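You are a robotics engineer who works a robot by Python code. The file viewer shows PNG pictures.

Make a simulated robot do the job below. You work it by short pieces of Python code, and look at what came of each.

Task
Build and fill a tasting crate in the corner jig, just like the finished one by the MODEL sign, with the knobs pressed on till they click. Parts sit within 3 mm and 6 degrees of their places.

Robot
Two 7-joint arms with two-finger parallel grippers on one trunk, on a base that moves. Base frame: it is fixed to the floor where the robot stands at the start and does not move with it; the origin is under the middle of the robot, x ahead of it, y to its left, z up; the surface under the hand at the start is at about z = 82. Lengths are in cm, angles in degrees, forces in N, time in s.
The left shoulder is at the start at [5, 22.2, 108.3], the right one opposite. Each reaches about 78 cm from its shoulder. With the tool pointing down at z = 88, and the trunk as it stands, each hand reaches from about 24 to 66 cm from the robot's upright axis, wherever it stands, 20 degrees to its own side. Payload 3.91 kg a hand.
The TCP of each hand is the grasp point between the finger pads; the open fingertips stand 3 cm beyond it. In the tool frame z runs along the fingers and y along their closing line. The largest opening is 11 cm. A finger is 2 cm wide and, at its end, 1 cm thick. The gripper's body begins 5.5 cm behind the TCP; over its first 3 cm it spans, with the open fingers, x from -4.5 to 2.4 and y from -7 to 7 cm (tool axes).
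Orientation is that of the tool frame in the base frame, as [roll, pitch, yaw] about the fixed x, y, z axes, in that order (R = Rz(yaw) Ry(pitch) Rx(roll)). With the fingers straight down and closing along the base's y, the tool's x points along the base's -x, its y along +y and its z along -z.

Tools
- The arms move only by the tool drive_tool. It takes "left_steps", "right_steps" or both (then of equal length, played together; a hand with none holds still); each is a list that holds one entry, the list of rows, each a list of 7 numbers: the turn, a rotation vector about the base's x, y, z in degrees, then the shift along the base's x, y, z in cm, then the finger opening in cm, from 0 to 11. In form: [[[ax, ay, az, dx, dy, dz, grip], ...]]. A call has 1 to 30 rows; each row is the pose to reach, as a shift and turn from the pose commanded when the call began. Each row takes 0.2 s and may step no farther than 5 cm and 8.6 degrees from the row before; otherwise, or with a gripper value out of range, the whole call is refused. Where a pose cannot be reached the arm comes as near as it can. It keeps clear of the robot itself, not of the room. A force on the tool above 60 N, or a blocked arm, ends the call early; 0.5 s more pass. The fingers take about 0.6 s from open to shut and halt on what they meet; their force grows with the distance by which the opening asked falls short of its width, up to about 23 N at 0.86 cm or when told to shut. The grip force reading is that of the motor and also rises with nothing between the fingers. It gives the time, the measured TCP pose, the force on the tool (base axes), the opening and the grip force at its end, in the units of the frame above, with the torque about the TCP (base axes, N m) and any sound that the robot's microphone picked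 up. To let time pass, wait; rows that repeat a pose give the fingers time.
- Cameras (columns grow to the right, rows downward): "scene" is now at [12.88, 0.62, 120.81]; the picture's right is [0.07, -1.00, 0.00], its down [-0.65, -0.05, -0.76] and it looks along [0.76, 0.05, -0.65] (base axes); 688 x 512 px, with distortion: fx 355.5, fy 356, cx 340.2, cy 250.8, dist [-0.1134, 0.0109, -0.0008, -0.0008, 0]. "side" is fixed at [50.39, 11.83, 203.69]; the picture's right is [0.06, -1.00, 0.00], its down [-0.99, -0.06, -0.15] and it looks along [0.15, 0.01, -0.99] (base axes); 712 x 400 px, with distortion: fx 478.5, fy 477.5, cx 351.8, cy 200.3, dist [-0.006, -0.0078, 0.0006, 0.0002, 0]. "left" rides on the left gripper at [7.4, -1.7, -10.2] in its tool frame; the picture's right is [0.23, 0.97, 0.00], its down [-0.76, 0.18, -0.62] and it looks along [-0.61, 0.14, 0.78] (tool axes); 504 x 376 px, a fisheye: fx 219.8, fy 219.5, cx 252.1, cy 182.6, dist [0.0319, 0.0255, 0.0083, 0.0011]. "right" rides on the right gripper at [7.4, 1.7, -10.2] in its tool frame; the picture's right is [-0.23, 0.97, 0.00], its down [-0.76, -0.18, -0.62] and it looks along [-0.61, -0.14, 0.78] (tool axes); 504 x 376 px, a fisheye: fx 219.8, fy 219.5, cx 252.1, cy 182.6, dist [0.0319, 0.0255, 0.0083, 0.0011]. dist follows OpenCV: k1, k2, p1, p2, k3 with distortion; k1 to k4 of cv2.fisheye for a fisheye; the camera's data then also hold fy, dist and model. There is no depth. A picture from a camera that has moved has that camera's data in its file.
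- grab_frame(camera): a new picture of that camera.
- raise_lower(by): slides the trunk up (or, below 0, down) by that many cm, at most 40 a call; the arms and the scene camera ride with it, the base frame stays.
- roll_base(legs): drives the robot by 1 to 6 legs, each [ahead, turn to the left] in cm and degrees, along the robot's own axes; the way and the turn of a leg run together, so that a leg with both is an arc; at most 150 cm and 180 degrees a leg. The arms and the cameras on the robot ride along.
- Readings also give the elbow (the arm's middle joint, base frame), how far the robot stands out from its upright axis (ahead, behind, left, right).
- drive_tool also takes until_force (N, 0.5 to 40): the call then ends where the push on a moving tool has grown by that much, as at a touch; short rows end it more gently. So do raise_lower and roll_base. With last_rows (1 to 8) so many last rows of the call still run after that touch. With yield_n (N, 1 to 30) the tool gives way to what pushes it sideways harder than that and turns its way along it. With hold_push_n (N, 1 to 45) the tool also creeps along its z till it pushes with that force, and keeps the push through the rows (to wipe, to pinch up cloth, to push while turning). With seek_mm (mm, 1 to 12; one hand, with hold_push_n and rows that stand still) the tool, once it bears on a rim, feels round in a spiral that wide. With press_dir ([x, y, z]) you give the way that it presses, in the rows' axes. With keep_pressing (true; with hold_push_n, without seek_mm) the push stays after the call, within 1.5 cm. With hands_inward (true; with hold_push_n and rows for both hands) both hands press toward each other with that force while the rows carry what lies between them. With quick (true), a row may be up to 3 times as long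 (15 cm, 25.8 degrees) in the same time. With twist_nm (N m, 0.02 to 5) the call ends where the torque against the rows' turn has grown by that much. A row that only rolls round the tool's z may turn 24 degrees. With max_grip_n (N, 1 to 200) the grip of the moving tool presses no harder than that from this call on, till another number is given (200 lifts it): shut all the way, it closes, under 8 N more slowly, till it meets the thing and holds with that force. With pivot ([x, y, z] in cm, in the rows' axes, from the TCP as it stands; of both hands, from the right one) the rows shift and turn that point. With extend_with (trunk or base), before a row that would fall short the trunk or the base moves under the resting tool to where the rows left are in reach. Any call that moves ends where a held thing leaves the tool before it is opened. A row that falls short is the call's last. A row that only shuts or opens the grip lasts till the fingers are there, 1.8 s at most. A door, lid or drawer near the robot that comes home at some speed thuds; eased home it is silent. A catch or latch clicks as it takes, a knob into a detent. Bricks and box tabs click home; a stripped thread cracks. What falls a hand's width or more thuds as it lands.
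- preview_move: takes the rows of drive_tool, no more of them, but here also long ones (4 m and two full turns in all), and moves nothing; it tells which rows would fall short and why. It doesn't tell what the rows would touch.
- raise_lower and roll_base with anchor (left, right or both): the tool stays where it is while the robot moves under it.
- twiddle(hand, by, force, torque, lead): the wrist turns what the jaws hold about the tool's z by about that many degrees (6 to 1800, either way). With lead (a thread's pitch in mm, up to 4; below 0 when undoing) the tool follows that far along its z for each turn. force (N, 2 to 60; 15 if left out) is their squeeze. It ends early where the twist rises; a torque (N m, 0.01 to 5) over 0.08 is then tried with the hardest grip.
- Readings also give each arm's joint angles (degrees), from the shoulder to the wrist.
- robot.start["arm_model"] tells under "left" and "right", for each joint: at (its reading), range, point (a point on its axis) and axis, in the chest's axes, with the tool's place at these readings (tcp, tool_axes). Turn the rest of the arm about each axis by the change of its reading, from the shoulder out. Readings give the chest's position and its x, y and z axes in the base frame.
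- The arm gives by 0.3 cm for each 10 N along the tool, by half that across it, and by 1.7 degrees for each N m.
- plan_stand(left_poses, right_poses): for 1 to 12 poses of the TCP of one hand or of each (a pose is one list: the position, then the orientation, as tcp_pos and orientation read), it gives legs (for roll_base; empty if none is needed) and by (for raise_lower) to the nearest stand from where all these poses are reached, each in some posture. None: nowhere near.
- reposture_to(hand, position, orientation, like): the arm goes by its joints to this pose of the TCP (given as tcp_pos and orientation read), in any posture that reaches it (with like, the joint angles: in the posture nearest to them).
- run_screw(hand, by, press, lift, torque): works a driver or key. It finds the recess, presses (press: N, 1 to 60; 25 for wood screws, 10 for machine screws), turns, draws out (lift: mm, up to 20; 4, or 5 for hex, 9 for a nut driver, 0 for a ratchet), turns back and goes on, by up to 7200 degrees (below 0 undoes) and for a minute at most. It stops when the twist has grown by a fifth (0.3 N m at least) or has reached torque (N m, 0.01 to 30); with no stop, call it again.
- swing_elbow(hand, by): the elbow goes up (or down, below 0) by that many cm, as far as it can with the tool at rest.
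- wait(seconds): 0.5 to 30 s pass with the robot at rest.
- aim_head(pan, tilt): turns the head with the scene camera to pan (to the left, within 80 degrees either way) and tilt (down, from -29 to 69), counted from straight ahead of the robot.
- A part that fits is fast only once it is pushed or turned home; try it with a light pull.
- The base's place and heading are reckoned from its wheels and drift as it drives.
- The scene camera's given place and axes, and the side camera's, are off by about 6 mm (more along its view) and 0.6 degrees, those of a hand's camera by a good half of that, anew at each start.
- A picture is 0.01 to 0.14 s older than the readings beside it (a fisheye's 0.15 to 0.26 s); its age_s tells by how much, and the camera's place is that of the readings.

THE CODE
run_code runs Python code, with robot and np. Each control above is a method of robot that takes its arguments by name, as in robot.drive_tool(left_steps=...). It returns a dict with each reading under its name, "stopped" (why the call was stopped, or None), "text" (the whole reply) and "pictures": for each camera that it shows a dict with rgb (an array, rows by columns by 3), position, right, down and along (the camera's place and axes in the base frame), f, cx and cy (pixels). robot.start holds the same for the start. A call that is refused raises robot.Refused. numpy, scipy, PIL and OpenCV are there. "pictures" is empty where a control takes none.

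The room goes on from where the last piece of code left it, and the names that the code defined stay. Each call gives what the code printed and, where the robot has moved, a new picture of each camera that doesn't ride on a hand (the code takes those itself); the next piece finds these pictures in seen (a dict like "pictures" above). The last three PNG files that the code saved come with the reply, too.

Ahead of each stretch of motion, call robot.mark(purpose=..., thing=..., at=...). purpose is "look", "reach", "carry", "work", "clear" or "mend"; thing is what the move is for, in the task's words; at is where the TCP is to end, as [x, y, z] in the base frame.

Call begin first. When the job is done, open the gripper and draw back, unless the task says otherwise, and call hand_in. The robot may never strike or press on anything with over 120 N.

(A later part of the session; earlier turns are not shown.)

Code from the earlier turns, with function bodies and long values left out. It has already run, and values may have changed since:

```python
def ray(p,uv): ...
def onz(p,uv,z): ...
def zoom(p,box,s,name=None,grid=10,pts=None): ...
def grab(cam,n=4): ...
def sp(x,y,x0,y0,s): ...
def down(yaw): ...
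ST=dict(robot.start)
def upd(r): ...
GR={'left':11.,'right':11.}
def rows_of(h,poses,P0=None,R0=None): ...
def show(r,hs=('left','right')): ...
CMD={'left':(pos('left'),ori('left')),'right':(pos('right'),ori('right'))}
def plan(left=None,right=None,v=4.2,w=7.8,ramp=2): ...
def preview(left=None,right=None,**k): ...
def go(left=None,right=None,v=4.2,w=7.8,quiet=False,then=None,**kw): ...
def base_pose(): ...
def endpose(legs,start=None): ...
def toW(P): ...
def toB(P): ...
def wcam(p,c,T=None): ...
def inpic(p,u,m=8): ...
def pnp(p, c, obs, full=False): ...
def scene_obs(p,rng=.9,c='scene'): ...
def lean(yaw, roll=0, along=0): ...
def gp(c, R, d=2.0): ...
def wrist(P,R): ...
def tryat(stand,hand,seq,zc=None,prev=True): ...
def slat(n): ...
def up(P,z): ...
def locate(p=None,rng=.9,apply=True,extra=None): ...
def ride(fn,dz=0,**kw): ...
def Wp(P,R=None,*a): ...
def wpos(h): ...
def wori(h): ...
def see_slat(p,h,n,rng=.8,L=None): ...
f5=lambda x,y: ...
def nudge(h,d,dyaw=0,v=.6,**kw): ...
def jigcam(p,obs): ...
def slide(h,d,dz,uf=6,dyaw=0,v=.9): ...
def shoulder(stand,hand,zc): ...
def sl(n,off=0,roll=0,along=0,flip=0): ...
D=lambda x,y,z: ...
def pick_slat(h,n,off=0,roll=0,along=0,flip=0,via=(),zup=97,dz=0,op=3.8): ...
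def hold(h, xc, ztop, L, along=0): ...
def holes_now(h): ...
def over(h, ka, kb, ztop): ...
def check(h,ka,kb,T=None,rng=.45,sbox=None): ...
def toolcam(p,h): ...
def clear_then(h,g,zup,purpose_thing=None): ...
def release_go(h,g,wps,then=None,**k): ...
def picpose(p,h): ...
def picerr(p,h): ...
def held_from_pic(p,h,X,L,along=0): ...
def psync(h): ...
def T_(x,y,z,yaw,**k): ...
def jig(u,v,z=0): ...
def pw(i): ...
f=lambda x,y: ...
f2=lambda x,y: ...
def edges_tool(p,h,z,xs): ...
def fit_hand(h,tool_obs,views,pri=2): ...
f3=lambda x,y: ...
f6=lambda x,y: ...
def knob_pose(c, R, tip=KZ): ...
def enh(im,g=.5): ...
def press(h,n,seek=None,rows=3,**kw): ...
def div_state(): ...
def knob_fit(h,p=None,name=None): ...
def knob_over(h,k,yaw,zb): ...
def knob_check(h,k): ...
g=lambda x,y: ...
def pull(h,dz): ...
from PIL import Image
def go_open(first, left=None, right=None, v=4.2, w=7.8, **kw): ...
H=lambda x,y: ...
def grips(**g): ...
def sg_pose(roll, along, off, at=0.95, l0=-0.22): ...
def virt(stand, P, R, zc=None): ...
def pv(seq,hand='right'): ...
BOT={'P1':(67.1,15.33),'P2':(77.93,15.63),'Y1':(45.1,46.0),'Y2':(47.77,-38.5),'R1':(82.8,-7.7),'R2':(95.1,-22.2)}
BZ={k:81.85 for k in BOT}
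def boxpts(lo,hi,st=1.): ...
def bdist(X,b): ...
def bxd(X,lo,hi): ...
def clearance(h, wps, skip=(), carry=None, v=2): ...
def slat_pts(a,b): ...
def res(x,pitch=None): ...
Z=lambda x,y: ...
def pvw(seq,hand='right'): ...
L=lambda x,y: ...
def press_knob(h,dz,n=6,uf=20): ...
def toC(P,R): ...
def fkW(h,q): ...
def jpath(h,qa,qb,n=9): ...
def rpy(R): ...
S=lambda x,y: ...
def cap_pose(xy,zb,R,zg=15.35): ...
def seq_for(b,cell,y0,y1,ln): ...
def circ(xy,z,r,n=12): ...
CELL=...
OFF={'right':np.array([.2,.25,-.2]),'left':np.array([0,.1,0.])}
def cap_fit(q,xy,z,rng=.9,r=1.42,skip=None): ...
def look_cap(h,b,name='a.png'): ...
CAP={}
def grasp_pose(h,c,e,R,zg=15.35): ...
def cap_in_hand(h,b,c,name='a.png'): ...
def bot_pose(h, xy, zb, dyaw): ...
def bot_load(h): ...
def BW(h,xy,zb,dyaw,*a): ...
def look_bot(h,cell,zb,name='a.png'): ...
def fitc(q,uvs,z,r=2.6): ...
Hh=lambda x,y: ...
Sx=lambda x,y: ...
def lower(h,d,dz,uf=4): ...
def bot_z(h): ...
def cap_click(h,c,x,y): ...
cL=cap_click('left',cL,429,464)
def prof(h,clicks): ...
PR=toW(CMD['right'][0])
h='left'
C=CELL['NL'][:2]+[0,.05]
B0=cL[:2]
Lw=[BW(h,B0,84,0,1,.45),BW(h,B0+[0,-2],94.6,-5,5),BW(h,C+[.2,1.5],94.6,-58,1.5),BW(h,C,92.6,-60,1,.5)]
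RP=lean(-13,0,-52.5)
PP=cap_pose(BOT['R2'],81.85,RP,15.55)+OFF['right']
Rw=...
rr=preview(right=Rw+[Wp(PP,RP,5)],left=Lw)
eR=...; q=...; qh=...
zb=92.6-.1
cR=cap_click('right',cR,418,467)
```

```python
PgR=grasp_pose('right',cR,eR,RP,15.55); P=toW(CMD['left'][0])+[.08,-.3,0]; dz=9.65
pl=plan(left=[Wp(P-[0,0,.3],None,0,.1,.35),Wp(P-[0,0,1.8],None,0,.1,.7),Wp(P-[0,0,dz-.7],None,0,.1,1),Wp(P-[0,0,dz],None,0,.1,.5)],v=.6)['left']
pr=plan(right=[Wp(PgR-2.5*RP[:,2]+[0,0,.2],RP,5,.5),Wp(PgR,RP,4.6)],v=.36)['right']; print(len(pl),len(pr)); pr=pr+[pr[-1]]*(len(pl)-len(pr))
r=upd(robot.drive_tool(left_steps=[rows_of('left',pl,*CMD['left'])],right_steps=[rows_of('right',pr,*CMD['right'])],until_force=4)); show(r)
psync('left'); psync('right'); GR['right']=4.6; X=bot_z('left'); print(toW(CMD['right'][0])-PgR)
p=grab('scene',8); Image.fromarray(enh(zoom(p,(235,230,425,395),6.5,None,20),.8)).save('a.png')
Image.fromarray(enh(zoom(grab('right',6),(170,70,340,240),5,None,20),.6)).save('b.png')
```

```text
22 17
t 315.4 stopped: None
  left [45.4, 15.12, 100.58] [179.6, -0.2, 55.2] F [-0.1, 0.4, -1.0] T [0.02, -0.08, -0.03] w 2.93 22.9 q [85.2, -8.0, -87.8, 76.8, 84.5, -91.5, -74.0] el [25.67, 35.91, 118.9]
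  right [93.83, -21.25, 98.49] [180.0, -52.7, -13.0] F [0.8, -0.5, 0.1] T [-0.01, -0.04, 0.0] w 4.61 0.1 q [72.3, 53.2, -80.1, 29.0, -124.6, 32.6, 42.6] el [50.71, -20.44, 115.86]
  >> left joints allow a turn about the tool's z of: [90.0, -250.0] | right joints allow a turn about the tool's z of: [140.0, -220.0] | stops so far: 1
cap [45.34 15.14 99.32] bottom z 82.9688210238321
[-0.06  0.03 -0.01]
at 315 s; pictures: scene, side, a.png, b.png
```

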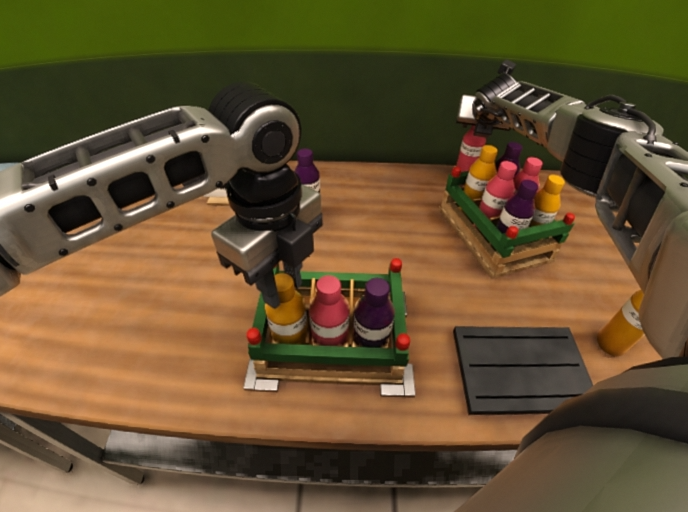

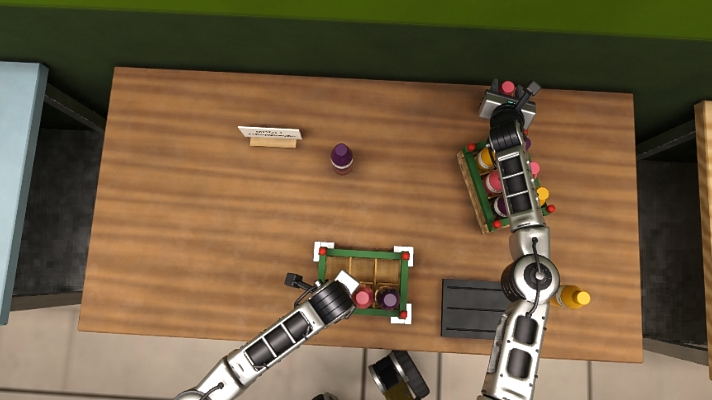

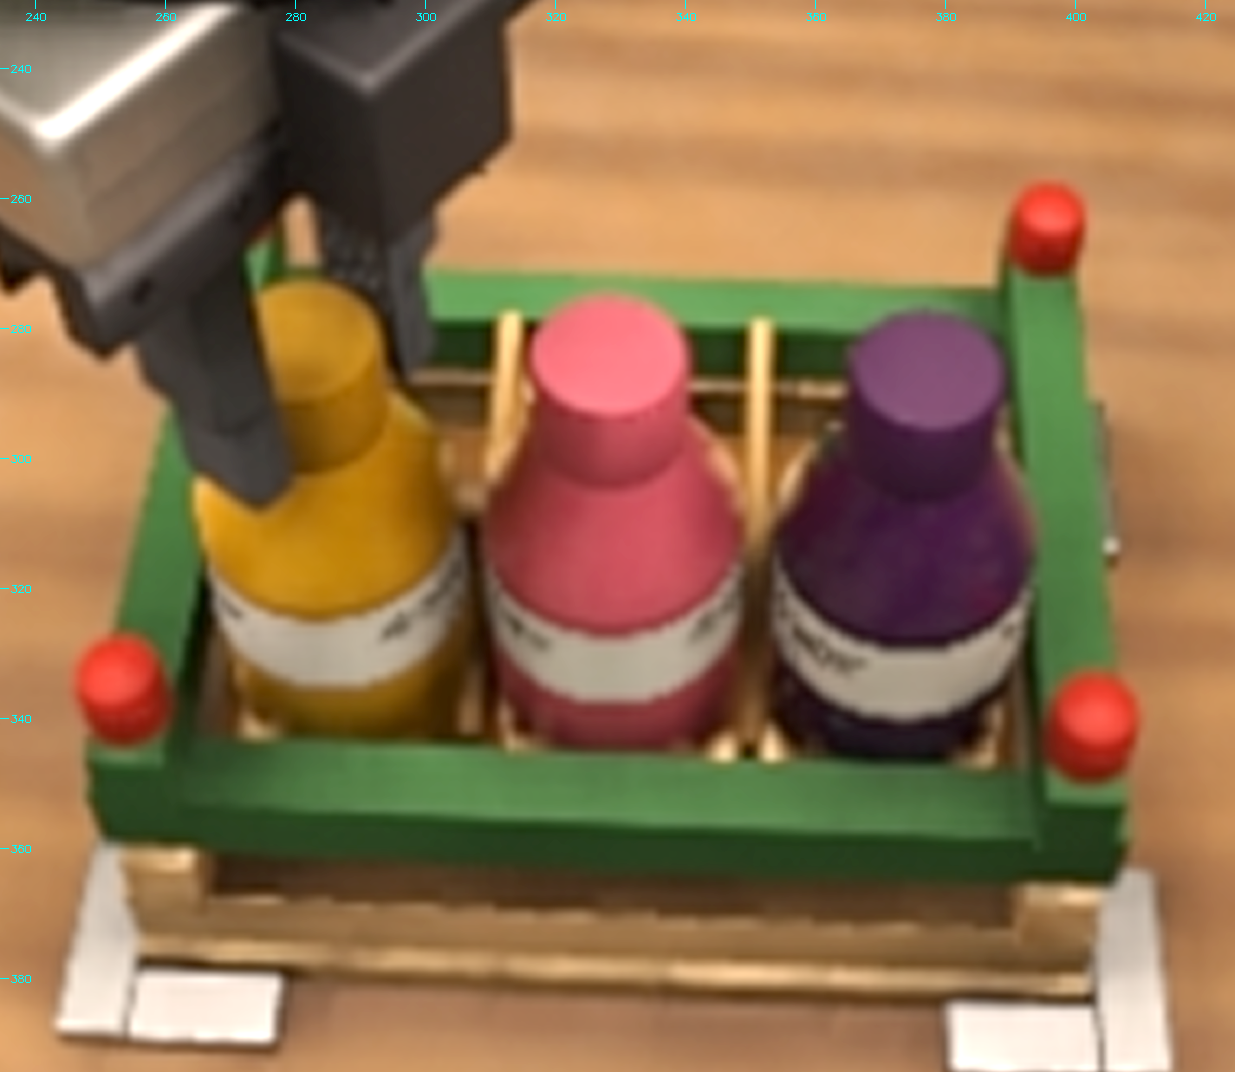

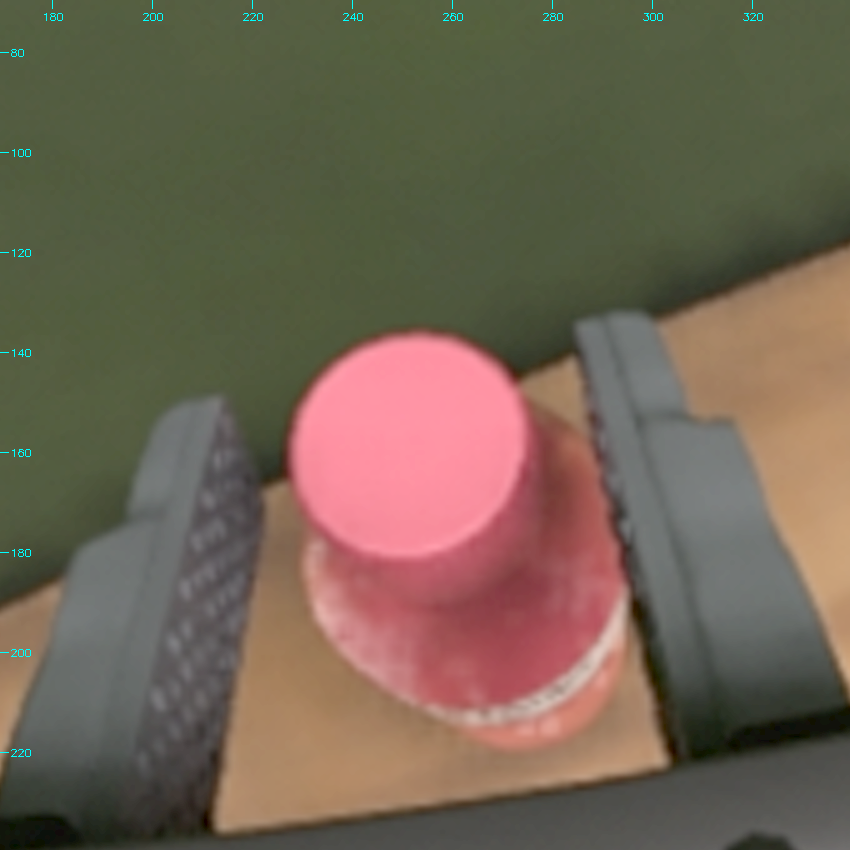

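```python
ph=grab('right',2); qt=toolcam(ph,'right'); rv=ray(qt,sp(410,444,170,70,5))[0]; print('cap top in tool',qt['position']+rv*3.0/(47.6/219.8))
robot.mark(purpose='reach',thing='pink bottle',at=list(CMD['right'][0]))
grips(left=4.6,right=0)
cap_in_hand('right','R2',cR,'a.png')
p=grab('scene',8); zoom(p,(430,80,560,210),7,'b.png',20);
```

```text
cap top in tool [0.35 0.05 1.68]
t 316.4 stopped: None
  left [45.42, 15.12, 100.58] [-179.9, 0.3, 55.2] F [0.4, 0.2, -1.6] T [-0.02, 0.0, 0.01] w 4.61 0.1 q [85.2, -8.3, -87.7, 76.2, 84.9, -91.8, -74.4] el [25.55, 35.96, 118.78]
  right [93.84, -21.29, 98.52] [-180.0, -52.6, -13.1] F [0.2, 0.0, 0.4] T [0.0, 0.0, -0.03] w 2.93 23.3 q [72.5, 53.0, -79.9, 28.4, -124.1, 32.7, 41.9] el [51.02, -20.15, 115.56]
  >> left joints allow a turn about the tool's z of: [90.0, -250.0] | right joints allow a turn about the tool's z of: [140.0, -220.0] | stops so far: 1
right cap top in tool [0.59 0.   1.48] w 2.93
at 316 s; pictures: scene, side, a.png, b.png
```

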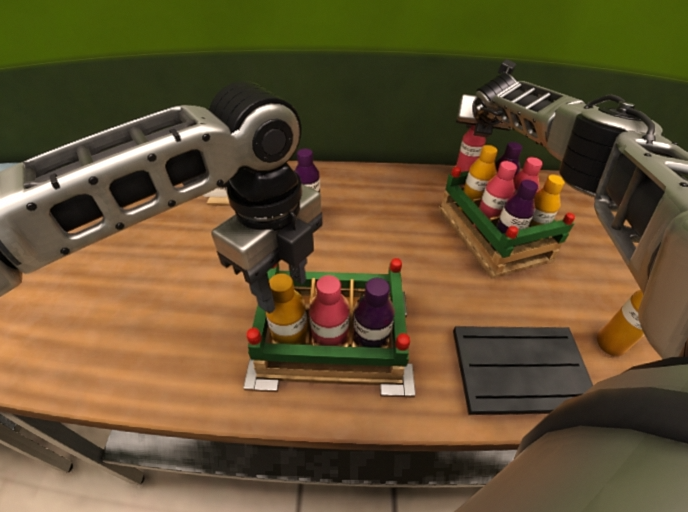

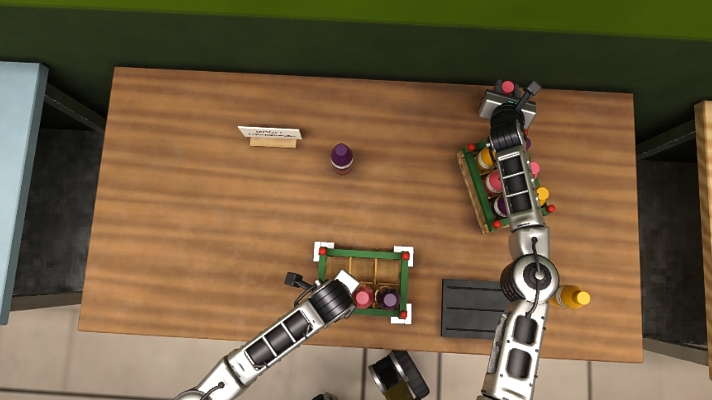

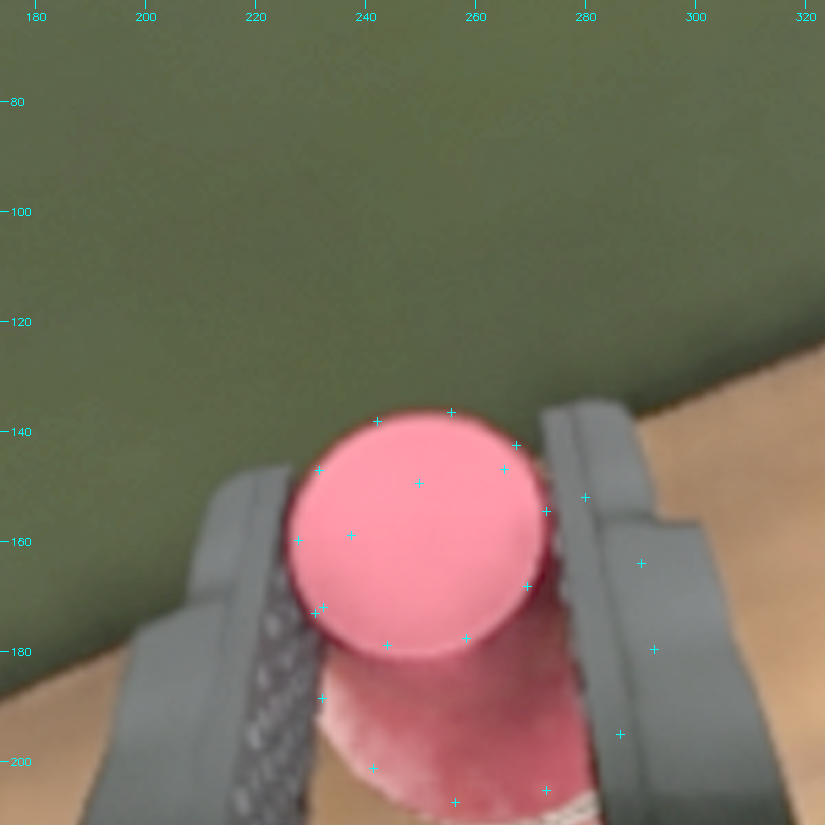

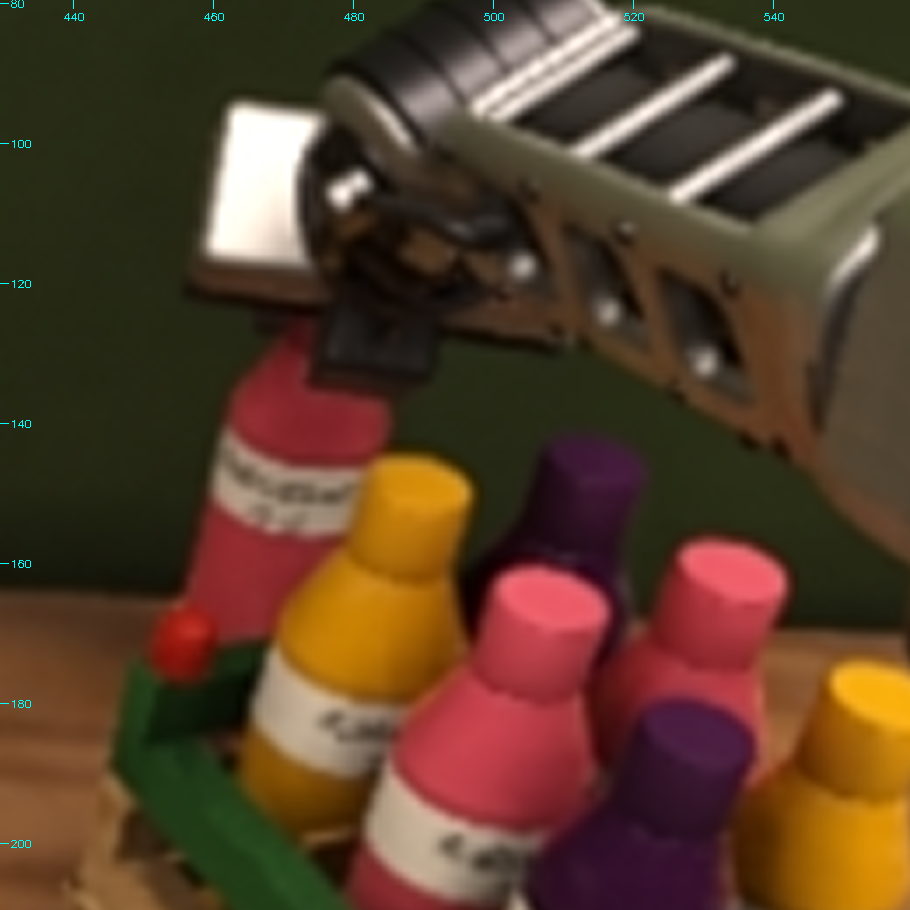

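```python
BOT['Y1']=tuple(CELL['NL'][:2]); BZ['Y1']=83.04
CAP['right']['t']=CAP['right']['t']+[-.08,0,0]
h='right'; C=CELL['FM'][:2]+[.05,.15]; B0=cR[:2]
Rw=[BW(h,B0+[-.1,.1],84,0,1,.45),BW(h,B0+[-2.5,4],91,3,5),BW(h,[84,-3],93.5,25,8),BW(h,[60,9],93.5,100,5),BW(h,C+[1,0],92.6,114,1.2,.7),BW(h,C,91.1,115,1,.5)]
PL=toW(CMD['left'][0]); Lw=[Wp(PL+[0,0,5.5],None,4.6,2.5,.6),Wp([30,34,108],down(90),4.6)]
clearance(h,Rw,skip=('R2',),carry=bot_load(h)); clearance(h,Rw+[BW(h,C,83,115)],skip=('R2',)); rr=preview(right=Rw+[BW(h,C,83,115)],left=Lw)
if 'every row' in rr['text']:
    robot.mark(purpose='carry',thing='pink bottle',at=list(Rw[-1][0]))
    r=go(right=Rw,left=Lw,v=3.8); p,q,ph,qh,box=look_bot(h,'FM',91.1)
    Image.fromarray(enh(zoom(ph,(130,20,390,260),4.5,None,20),.6)).save('b.png')
```

```text
{'M4': (np.float64(0.9), 'body', [94.0, -21.0, 99.0]), 'M5': (np.float64(2.8), 'body', [94.0, -21.0, 99.0]), 'wall': (np.float64(4.2), 'load', [94.0, -21.0, 99.0]), 'model': (np.float64(4.3), 'load', [86.0, -9.0, 109.0]), 'M2': (np.float64(4.5), 'body', [94.0, -21.0, 99.0]), 'crate': (np.float64(0.0), 'load', [59.0, 7.0, 110.0]), 'P1': (np.float64(3.2), 'load', [52.0, 8.0, 108.0]), 'Y1': (np.float64(3.0), 'load', [52.0, 8.0, 108.0]), 'R1': (np.float64(0.9), 'load', [52.0, 8.0, 108.0])}
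{'M4': (np.float64(0.9), 'body', [94.0, -21.0, 99.0]), 'M5': (np.float64(2.8), 'body', [94.0, -21.0, 99.0]), 'wall': (np.float64(4.9), 'fing', [94.0, -21.0, 99.0]), 'M2': (np.float64(4.5), 'body', [94.0, -21.0, 99.0]), 'R1': (np.float64(2.3), 'fing', [52.0, 8.0, 100.0]), 'Y1': (np.float64(4.6), 'fing', [52.0, 8.0, 100.0]), 'P1': (np.float64(1.9), 'body', [52.0, 8.0, 100.0]), 'crate': (np.float64(3.5), 'fing', [52.0, 8.0, 100.0])}
24 rows: every row is in reach
t 321.5 stopped: None
  left [30.26, 33.94, 108.06] [-179.7, 0.4, 89.8] F [-0.5, -0.3, -0.1] T [0.01, 0.04, 0.03] w 4.61 0.0 q [90.2, 38.1, -78.3, 117.0, 95.8, -100.4, -44.6] el [9.24, 52.71, 121.43]
  right [51.72, 7.98, 107.72] [-180.0, -52.1, 101.8] F [-0.3, 0.3, -1.5] T [-0.03, -0.01, 0.01] w 2.93 23.3 q [73.1, 83.5, -75.4, 120.6, -58.7, 46.7, -45.2] el [43.66, -33.14, 119.92]
  >> left joints allow a turn about the tool's z of: [120.0, -220.0] | right joints allow a turn about the tool's z of: [220.0, -120.0] | stops so far: 1
  err left [ 0.16 -0.14  0.06] [-0.4   0.3  -0.17]
  err right [-0.05  0.08 -0.03] [-0.35 -0.08 -0.16]
cap by pose - cell [ 0.24  0.24 -0.34] (array([ 0.19,  0.09, -0.13]), array([-0.41, -0.02, -0.05])) (np.int64(286), np.int64(213), np.int64(376), np.int64(323))
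at 321 s; pictures: scene, side, a.png, c.png, b.png
```

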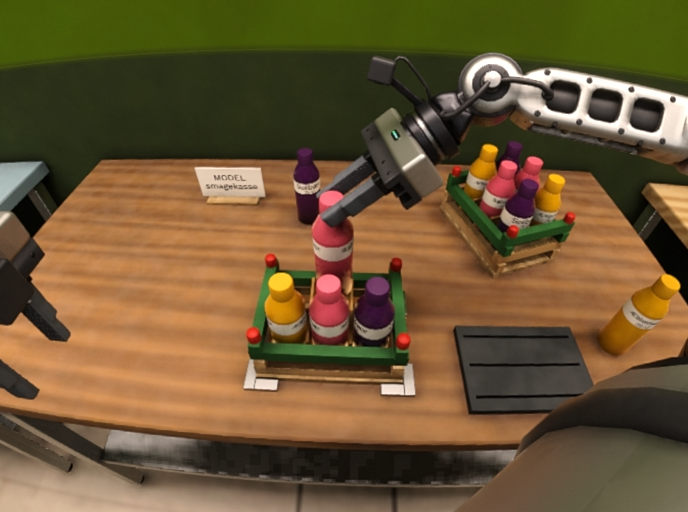

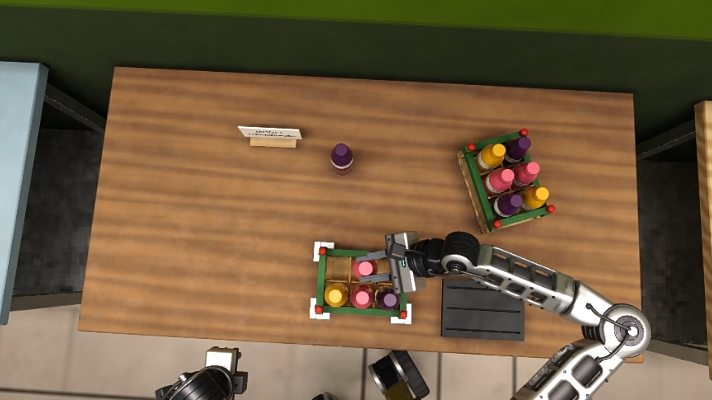

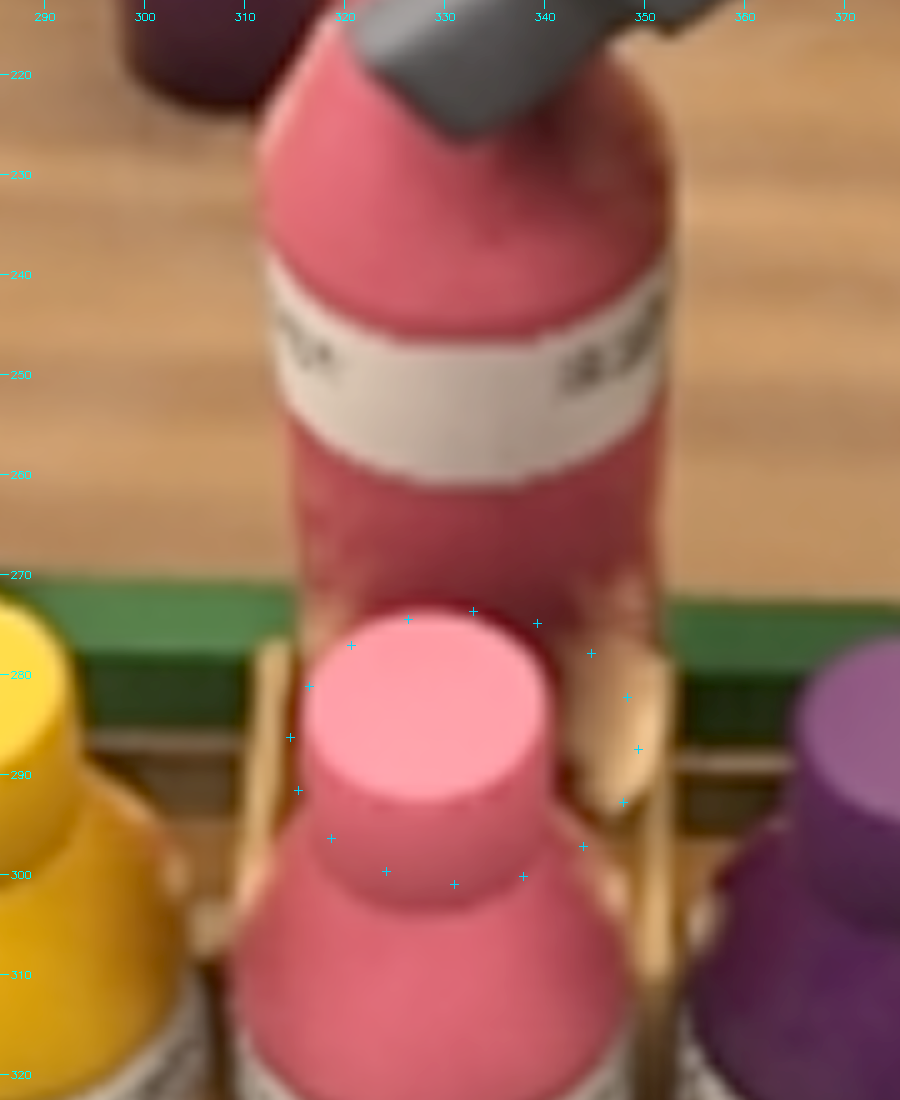

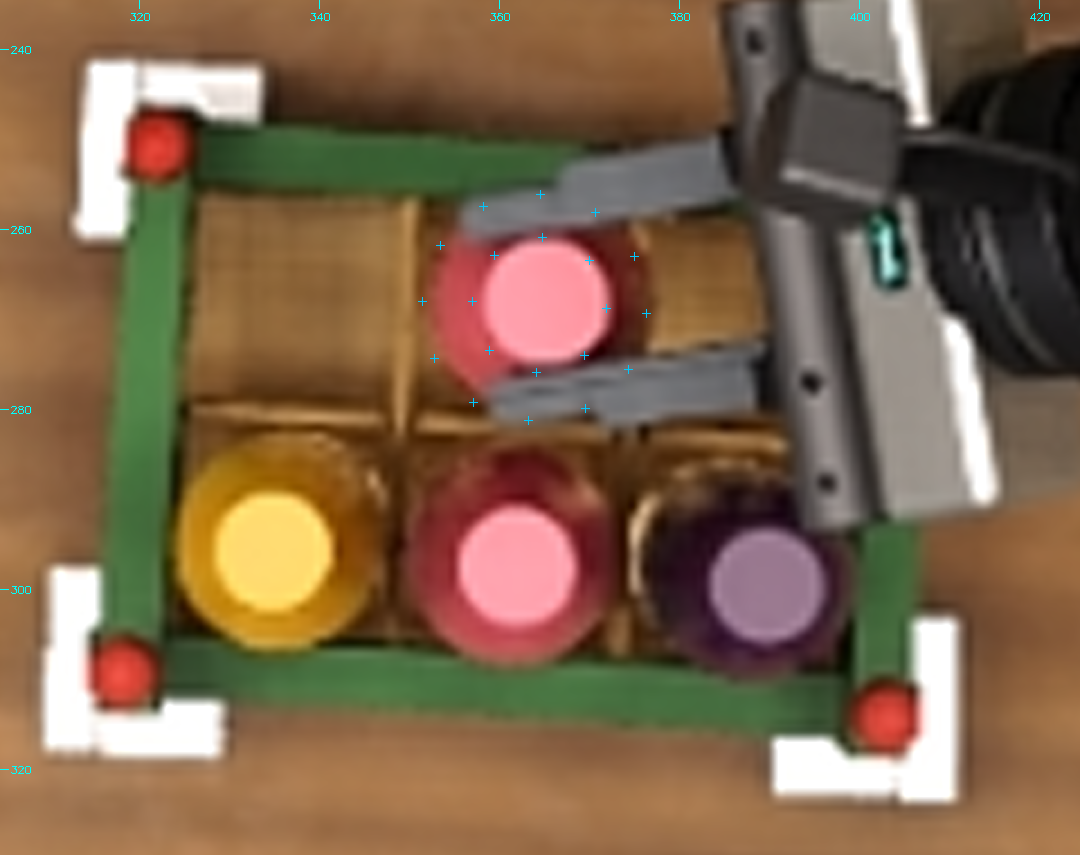

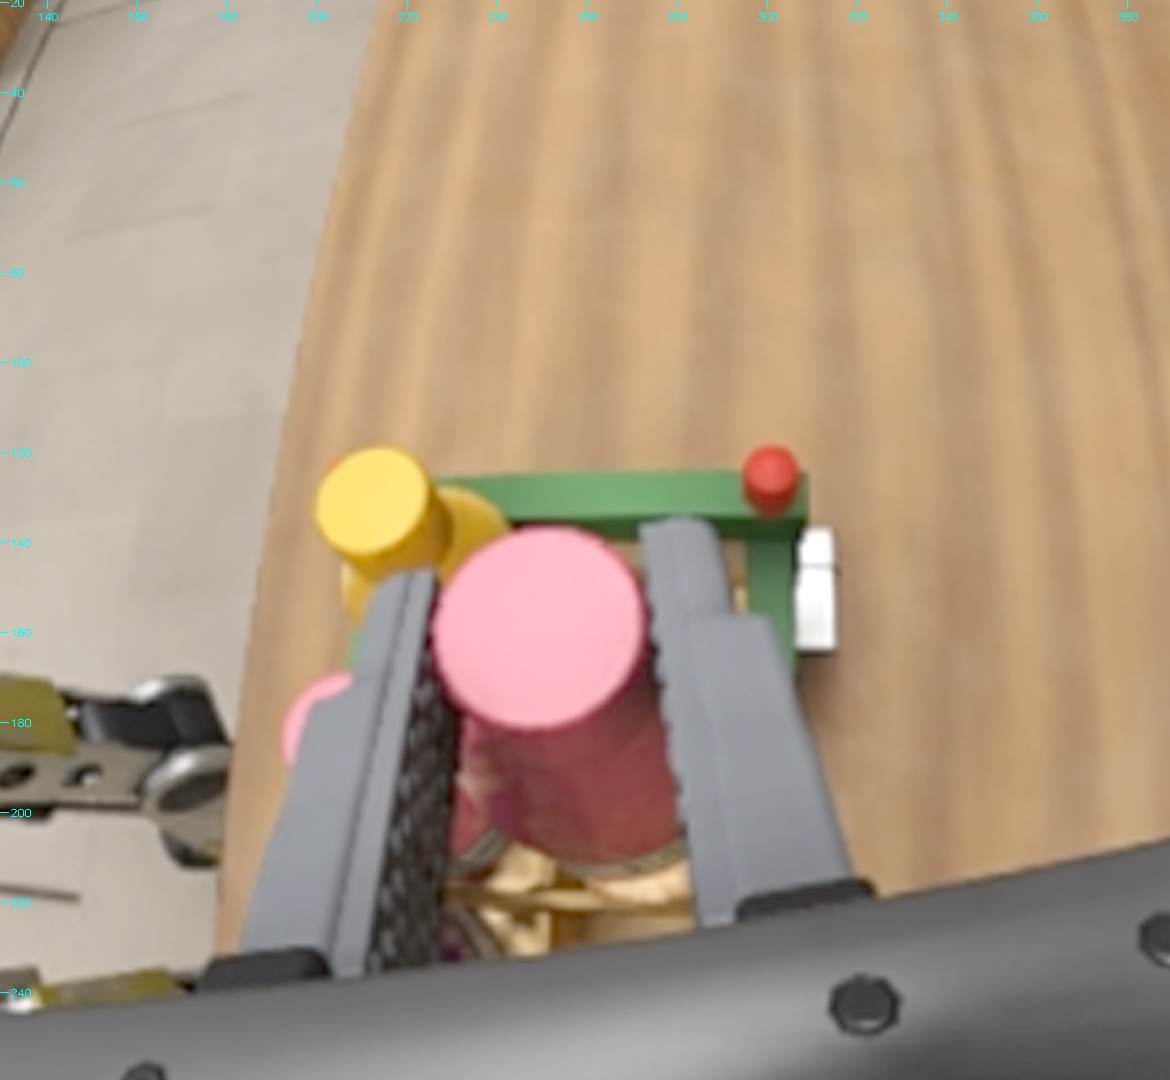

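```python
r=lower('right',(-.09,.27),8.2); bot_z('right')
p=grab('scene',8); Image.fromarray(enh(zoom(p,(235,190,425,395),6,None,20),.8)).save('a.png')
zoom(grab('side',8),(305,235,425,330),9,'c.png',20);
```

```text
t 326.4 stopped: stopped in row 20 (right hand): the force on the tool changed by as much as was asked; the commanded pose now lies on the row's line, as far along as the tool got
  right [51.66, 8.1, 99.77] [-179.9, -52.1, 101.7] F [0.2, 0.2, -2.0] T [-0.02, 0.0, -0.01] w 2.93 23.0 q [63.1, 80.7, -80.4, 117.6, -60.1, 36.6, -55.1] el [44.14, -32.45, 118.27]
  >> right joints allow a turn about the tool's z of: [230.0, -120.0] | stops so far: 1 | stopped in row 20 (right hand): the force on the tool changed by as much as was asked; the commanded pose now lies on the row's line, as far along as the tool got
  err right [0. 0. 0.] [0. 0. 0.]
cap [51.36  9.7  99.31] bottom z 83.15671364612497
at 326 s; pictures: scene, side, a.png, c.png
```

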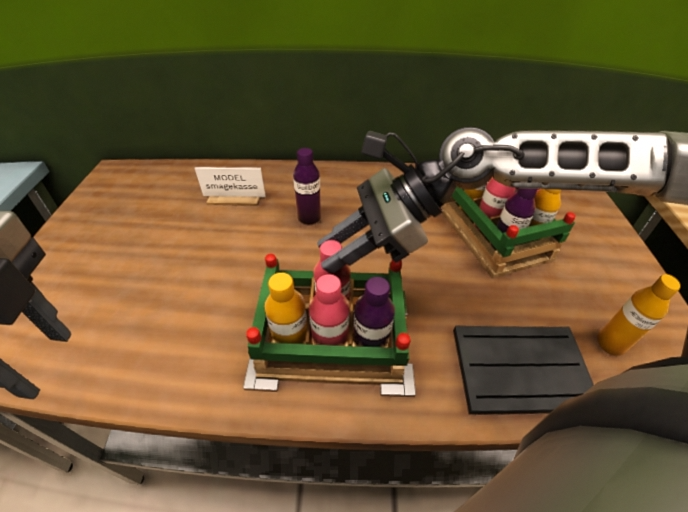

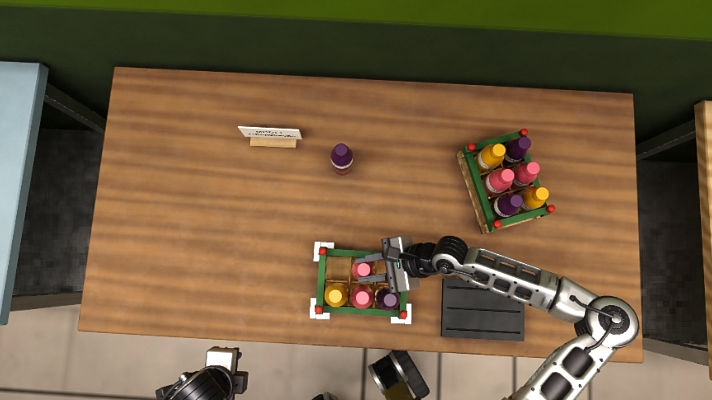

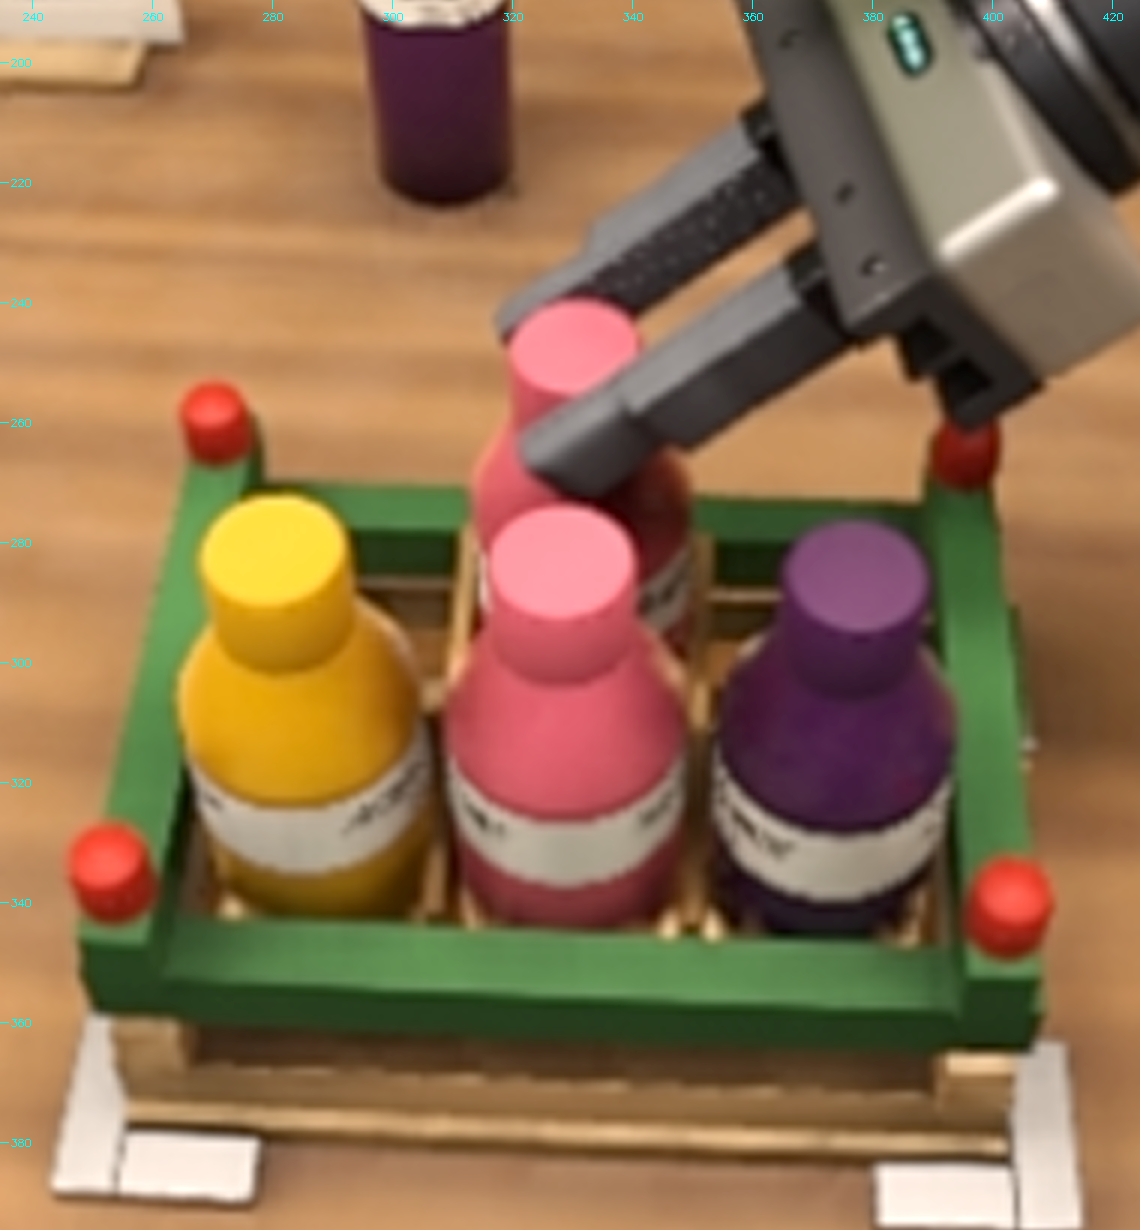

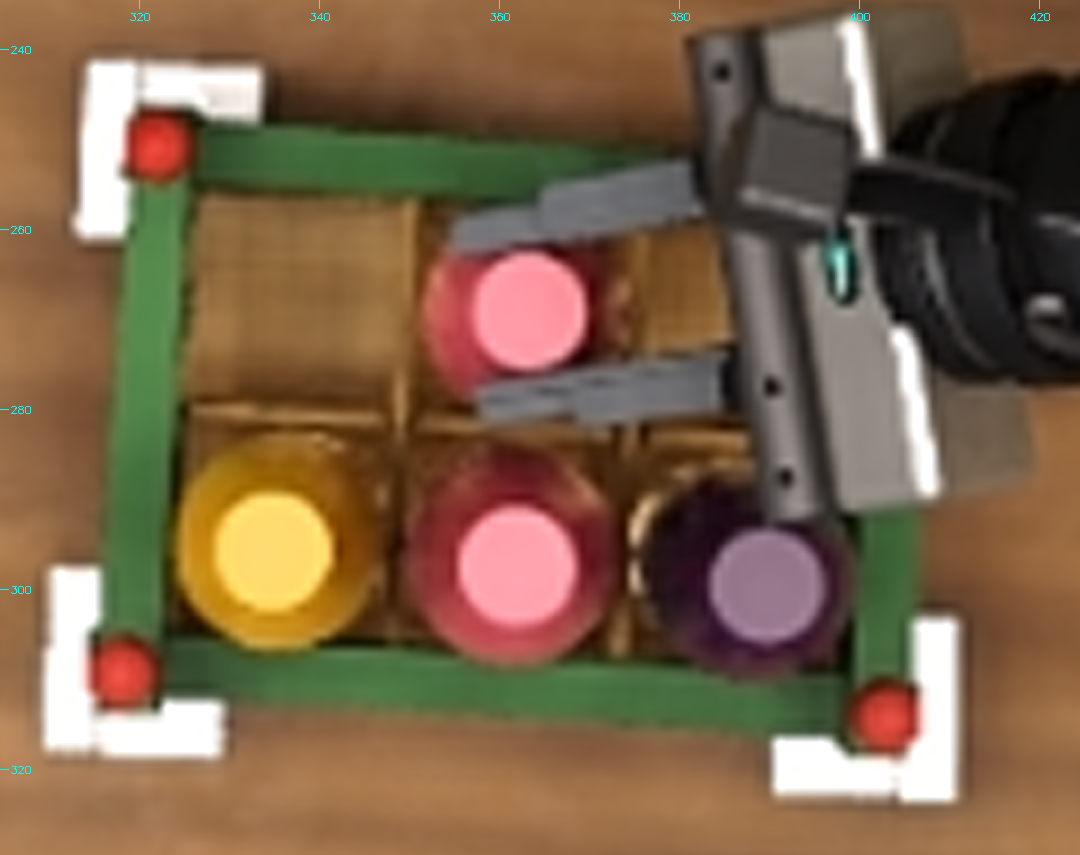

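```python
BOT['R2']=tuple(CELL['FM'][:2]); BZ['R2']=83.04
psync('right'); PR=toW(CMD['right'][0])
RP=lean(28,0,-16); PP=cap_pose(BOT['P2'],81.85,RP,15.45)+OFF['right']
Rw=[Wp(PR+[.2,-.8,4.8],None,4.6,2,.6),Wp([68,12.5,106],lean(55,0,-25),5,6),Wp(PP-4.5*RP[:,2],RP,5,1,.8)]
GR['right']=4.4; clearance('right',Rw+[Wp(PP,RP,5)]); rr=preview(right=Rw+[Wp(PP,RP,5)]); GR['right']=0.
if 'every row' in rr['text']:
    robot.mark(purpose='reach',thing='purple bottle',at=list(toB(PP)))
    r=go_open({'right':4.4},right=Rw); cR,eR=look_cap('right','P2','a.png')
    p=grab('scene',8); Image.fromarray(enh(zoom(p,(270,130,350,230),8,None,20),.7)).save('b.png')
```

```text
{'P1': (np.float64(1.9), 'body', [52.0, 8.0, 100.0]), 'Y1': (np.float64(3.8), 'fing', [52.0, 8.0, 100.0]), 'R1': (np.float64(1.1), 'fing', [52.0, 8.0, 101.0]), 'R2': (np.float64(0.6), 'fing', [52.0, 8.0, 101.0]), 'crate': (np.float64(4.0), 'fing', [52.0, 8.0, 100.0]), 'P2': (np.float64(0.8), 'fing', [77.0, 15.0, 101.0])}
15 rows: every row is in reach
t 330.1 stopped: None
  right [76.24, 14.91, 103.31] [-179.8, -15.9, 27.7] F [0.1, -0.9, 0.6] T [0.02, 0.0, 0.01] w 4.92 0.1 q [87.5, 32.2, -83.2, 50.5, -101.6, 78.2, 24.8] el [52.79, -9.01, 119.93]
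  >> right joints allow a turn about the tool's z of: [150.0, -190.0] | stops so far: 1
  err right [-0.29 -0.18 -0.04] [ 0.12  0.18 -0.21]
right P2 cap [77.75 15.91 98.  ] minus map [-0.18  0.28] score 9.4 err [-0.15 -0.12 -0.12]
at 330 s; pictures: scene, side, a.png, b.png
```

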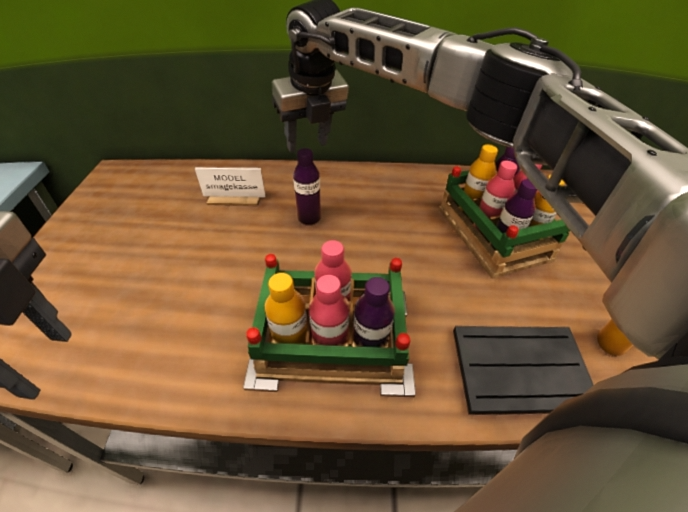

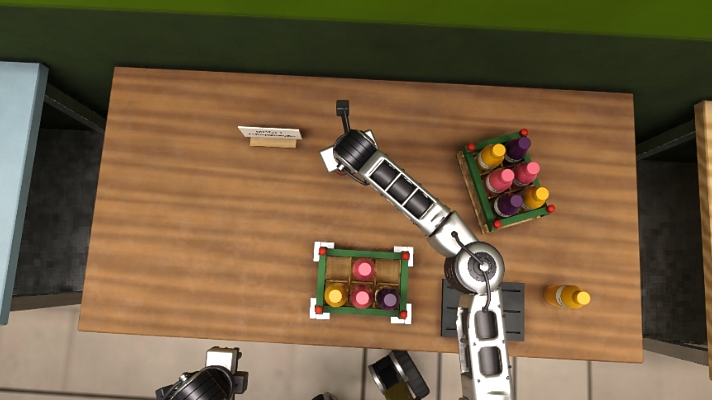

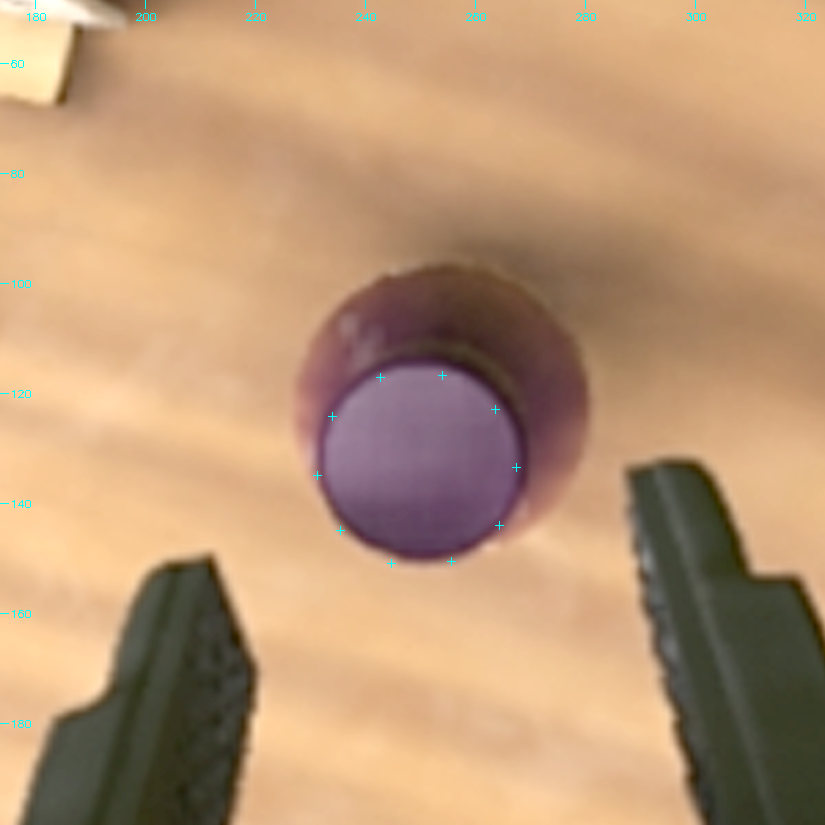

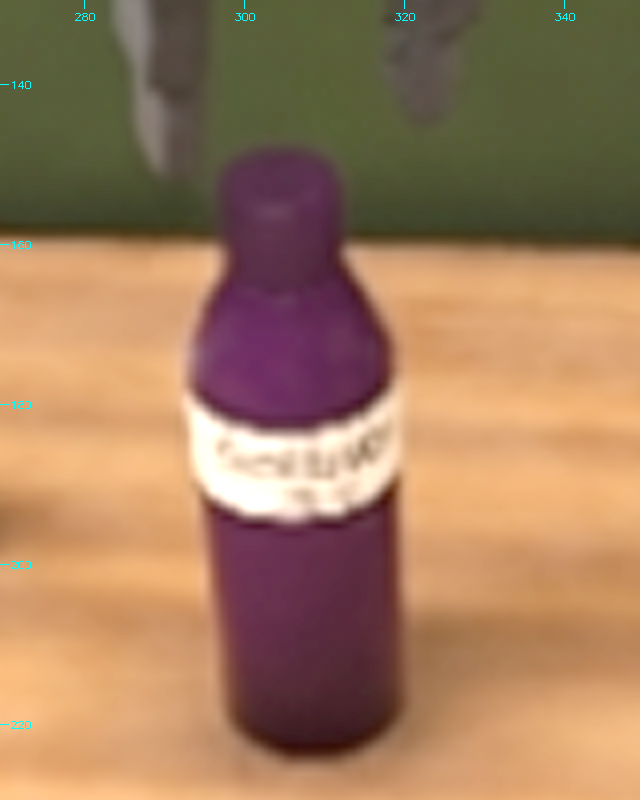

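```python
cR=cap_click('right',cR,422,461); Pg=grasp_pose('right',cR,eR*.6,RP,15.5)
r=go(right=[Wp(Pg-2.5*RP[:,2],RP,5,.5),Wp(Pg,RP,4.6)],v=1.3,then={'right':0})
cap_in_hand('right','P2',cR,'a.png')
```

```text
right [77.9  15.86 98.  ] [ 0.15 -0.05  0.  ]
t 332.1 stopped: None
  right [77.42, 15.58, 99.1] [-179.9, -16.0, 27.8] F [0.0, -0.4, 0.8] T [-0.01, -0.06, -0.04] w 2.91 23.2 q [83.8, 28.1, -83.5, 42.2, -101.8, 73.3, 20.8] el [52.06, -6.97, 118.32]
  >> right joints allow a turn about the tool's z of: [150.0, -190.0] | stops so far: 1
  err right [-0.15 -0.13 -0.03] [ 0.08  0.04 -0.14]
right cap top in tool [0.15 0.   1.12] w 2.91
at 332 s; pictures: scene, side, a.png
```

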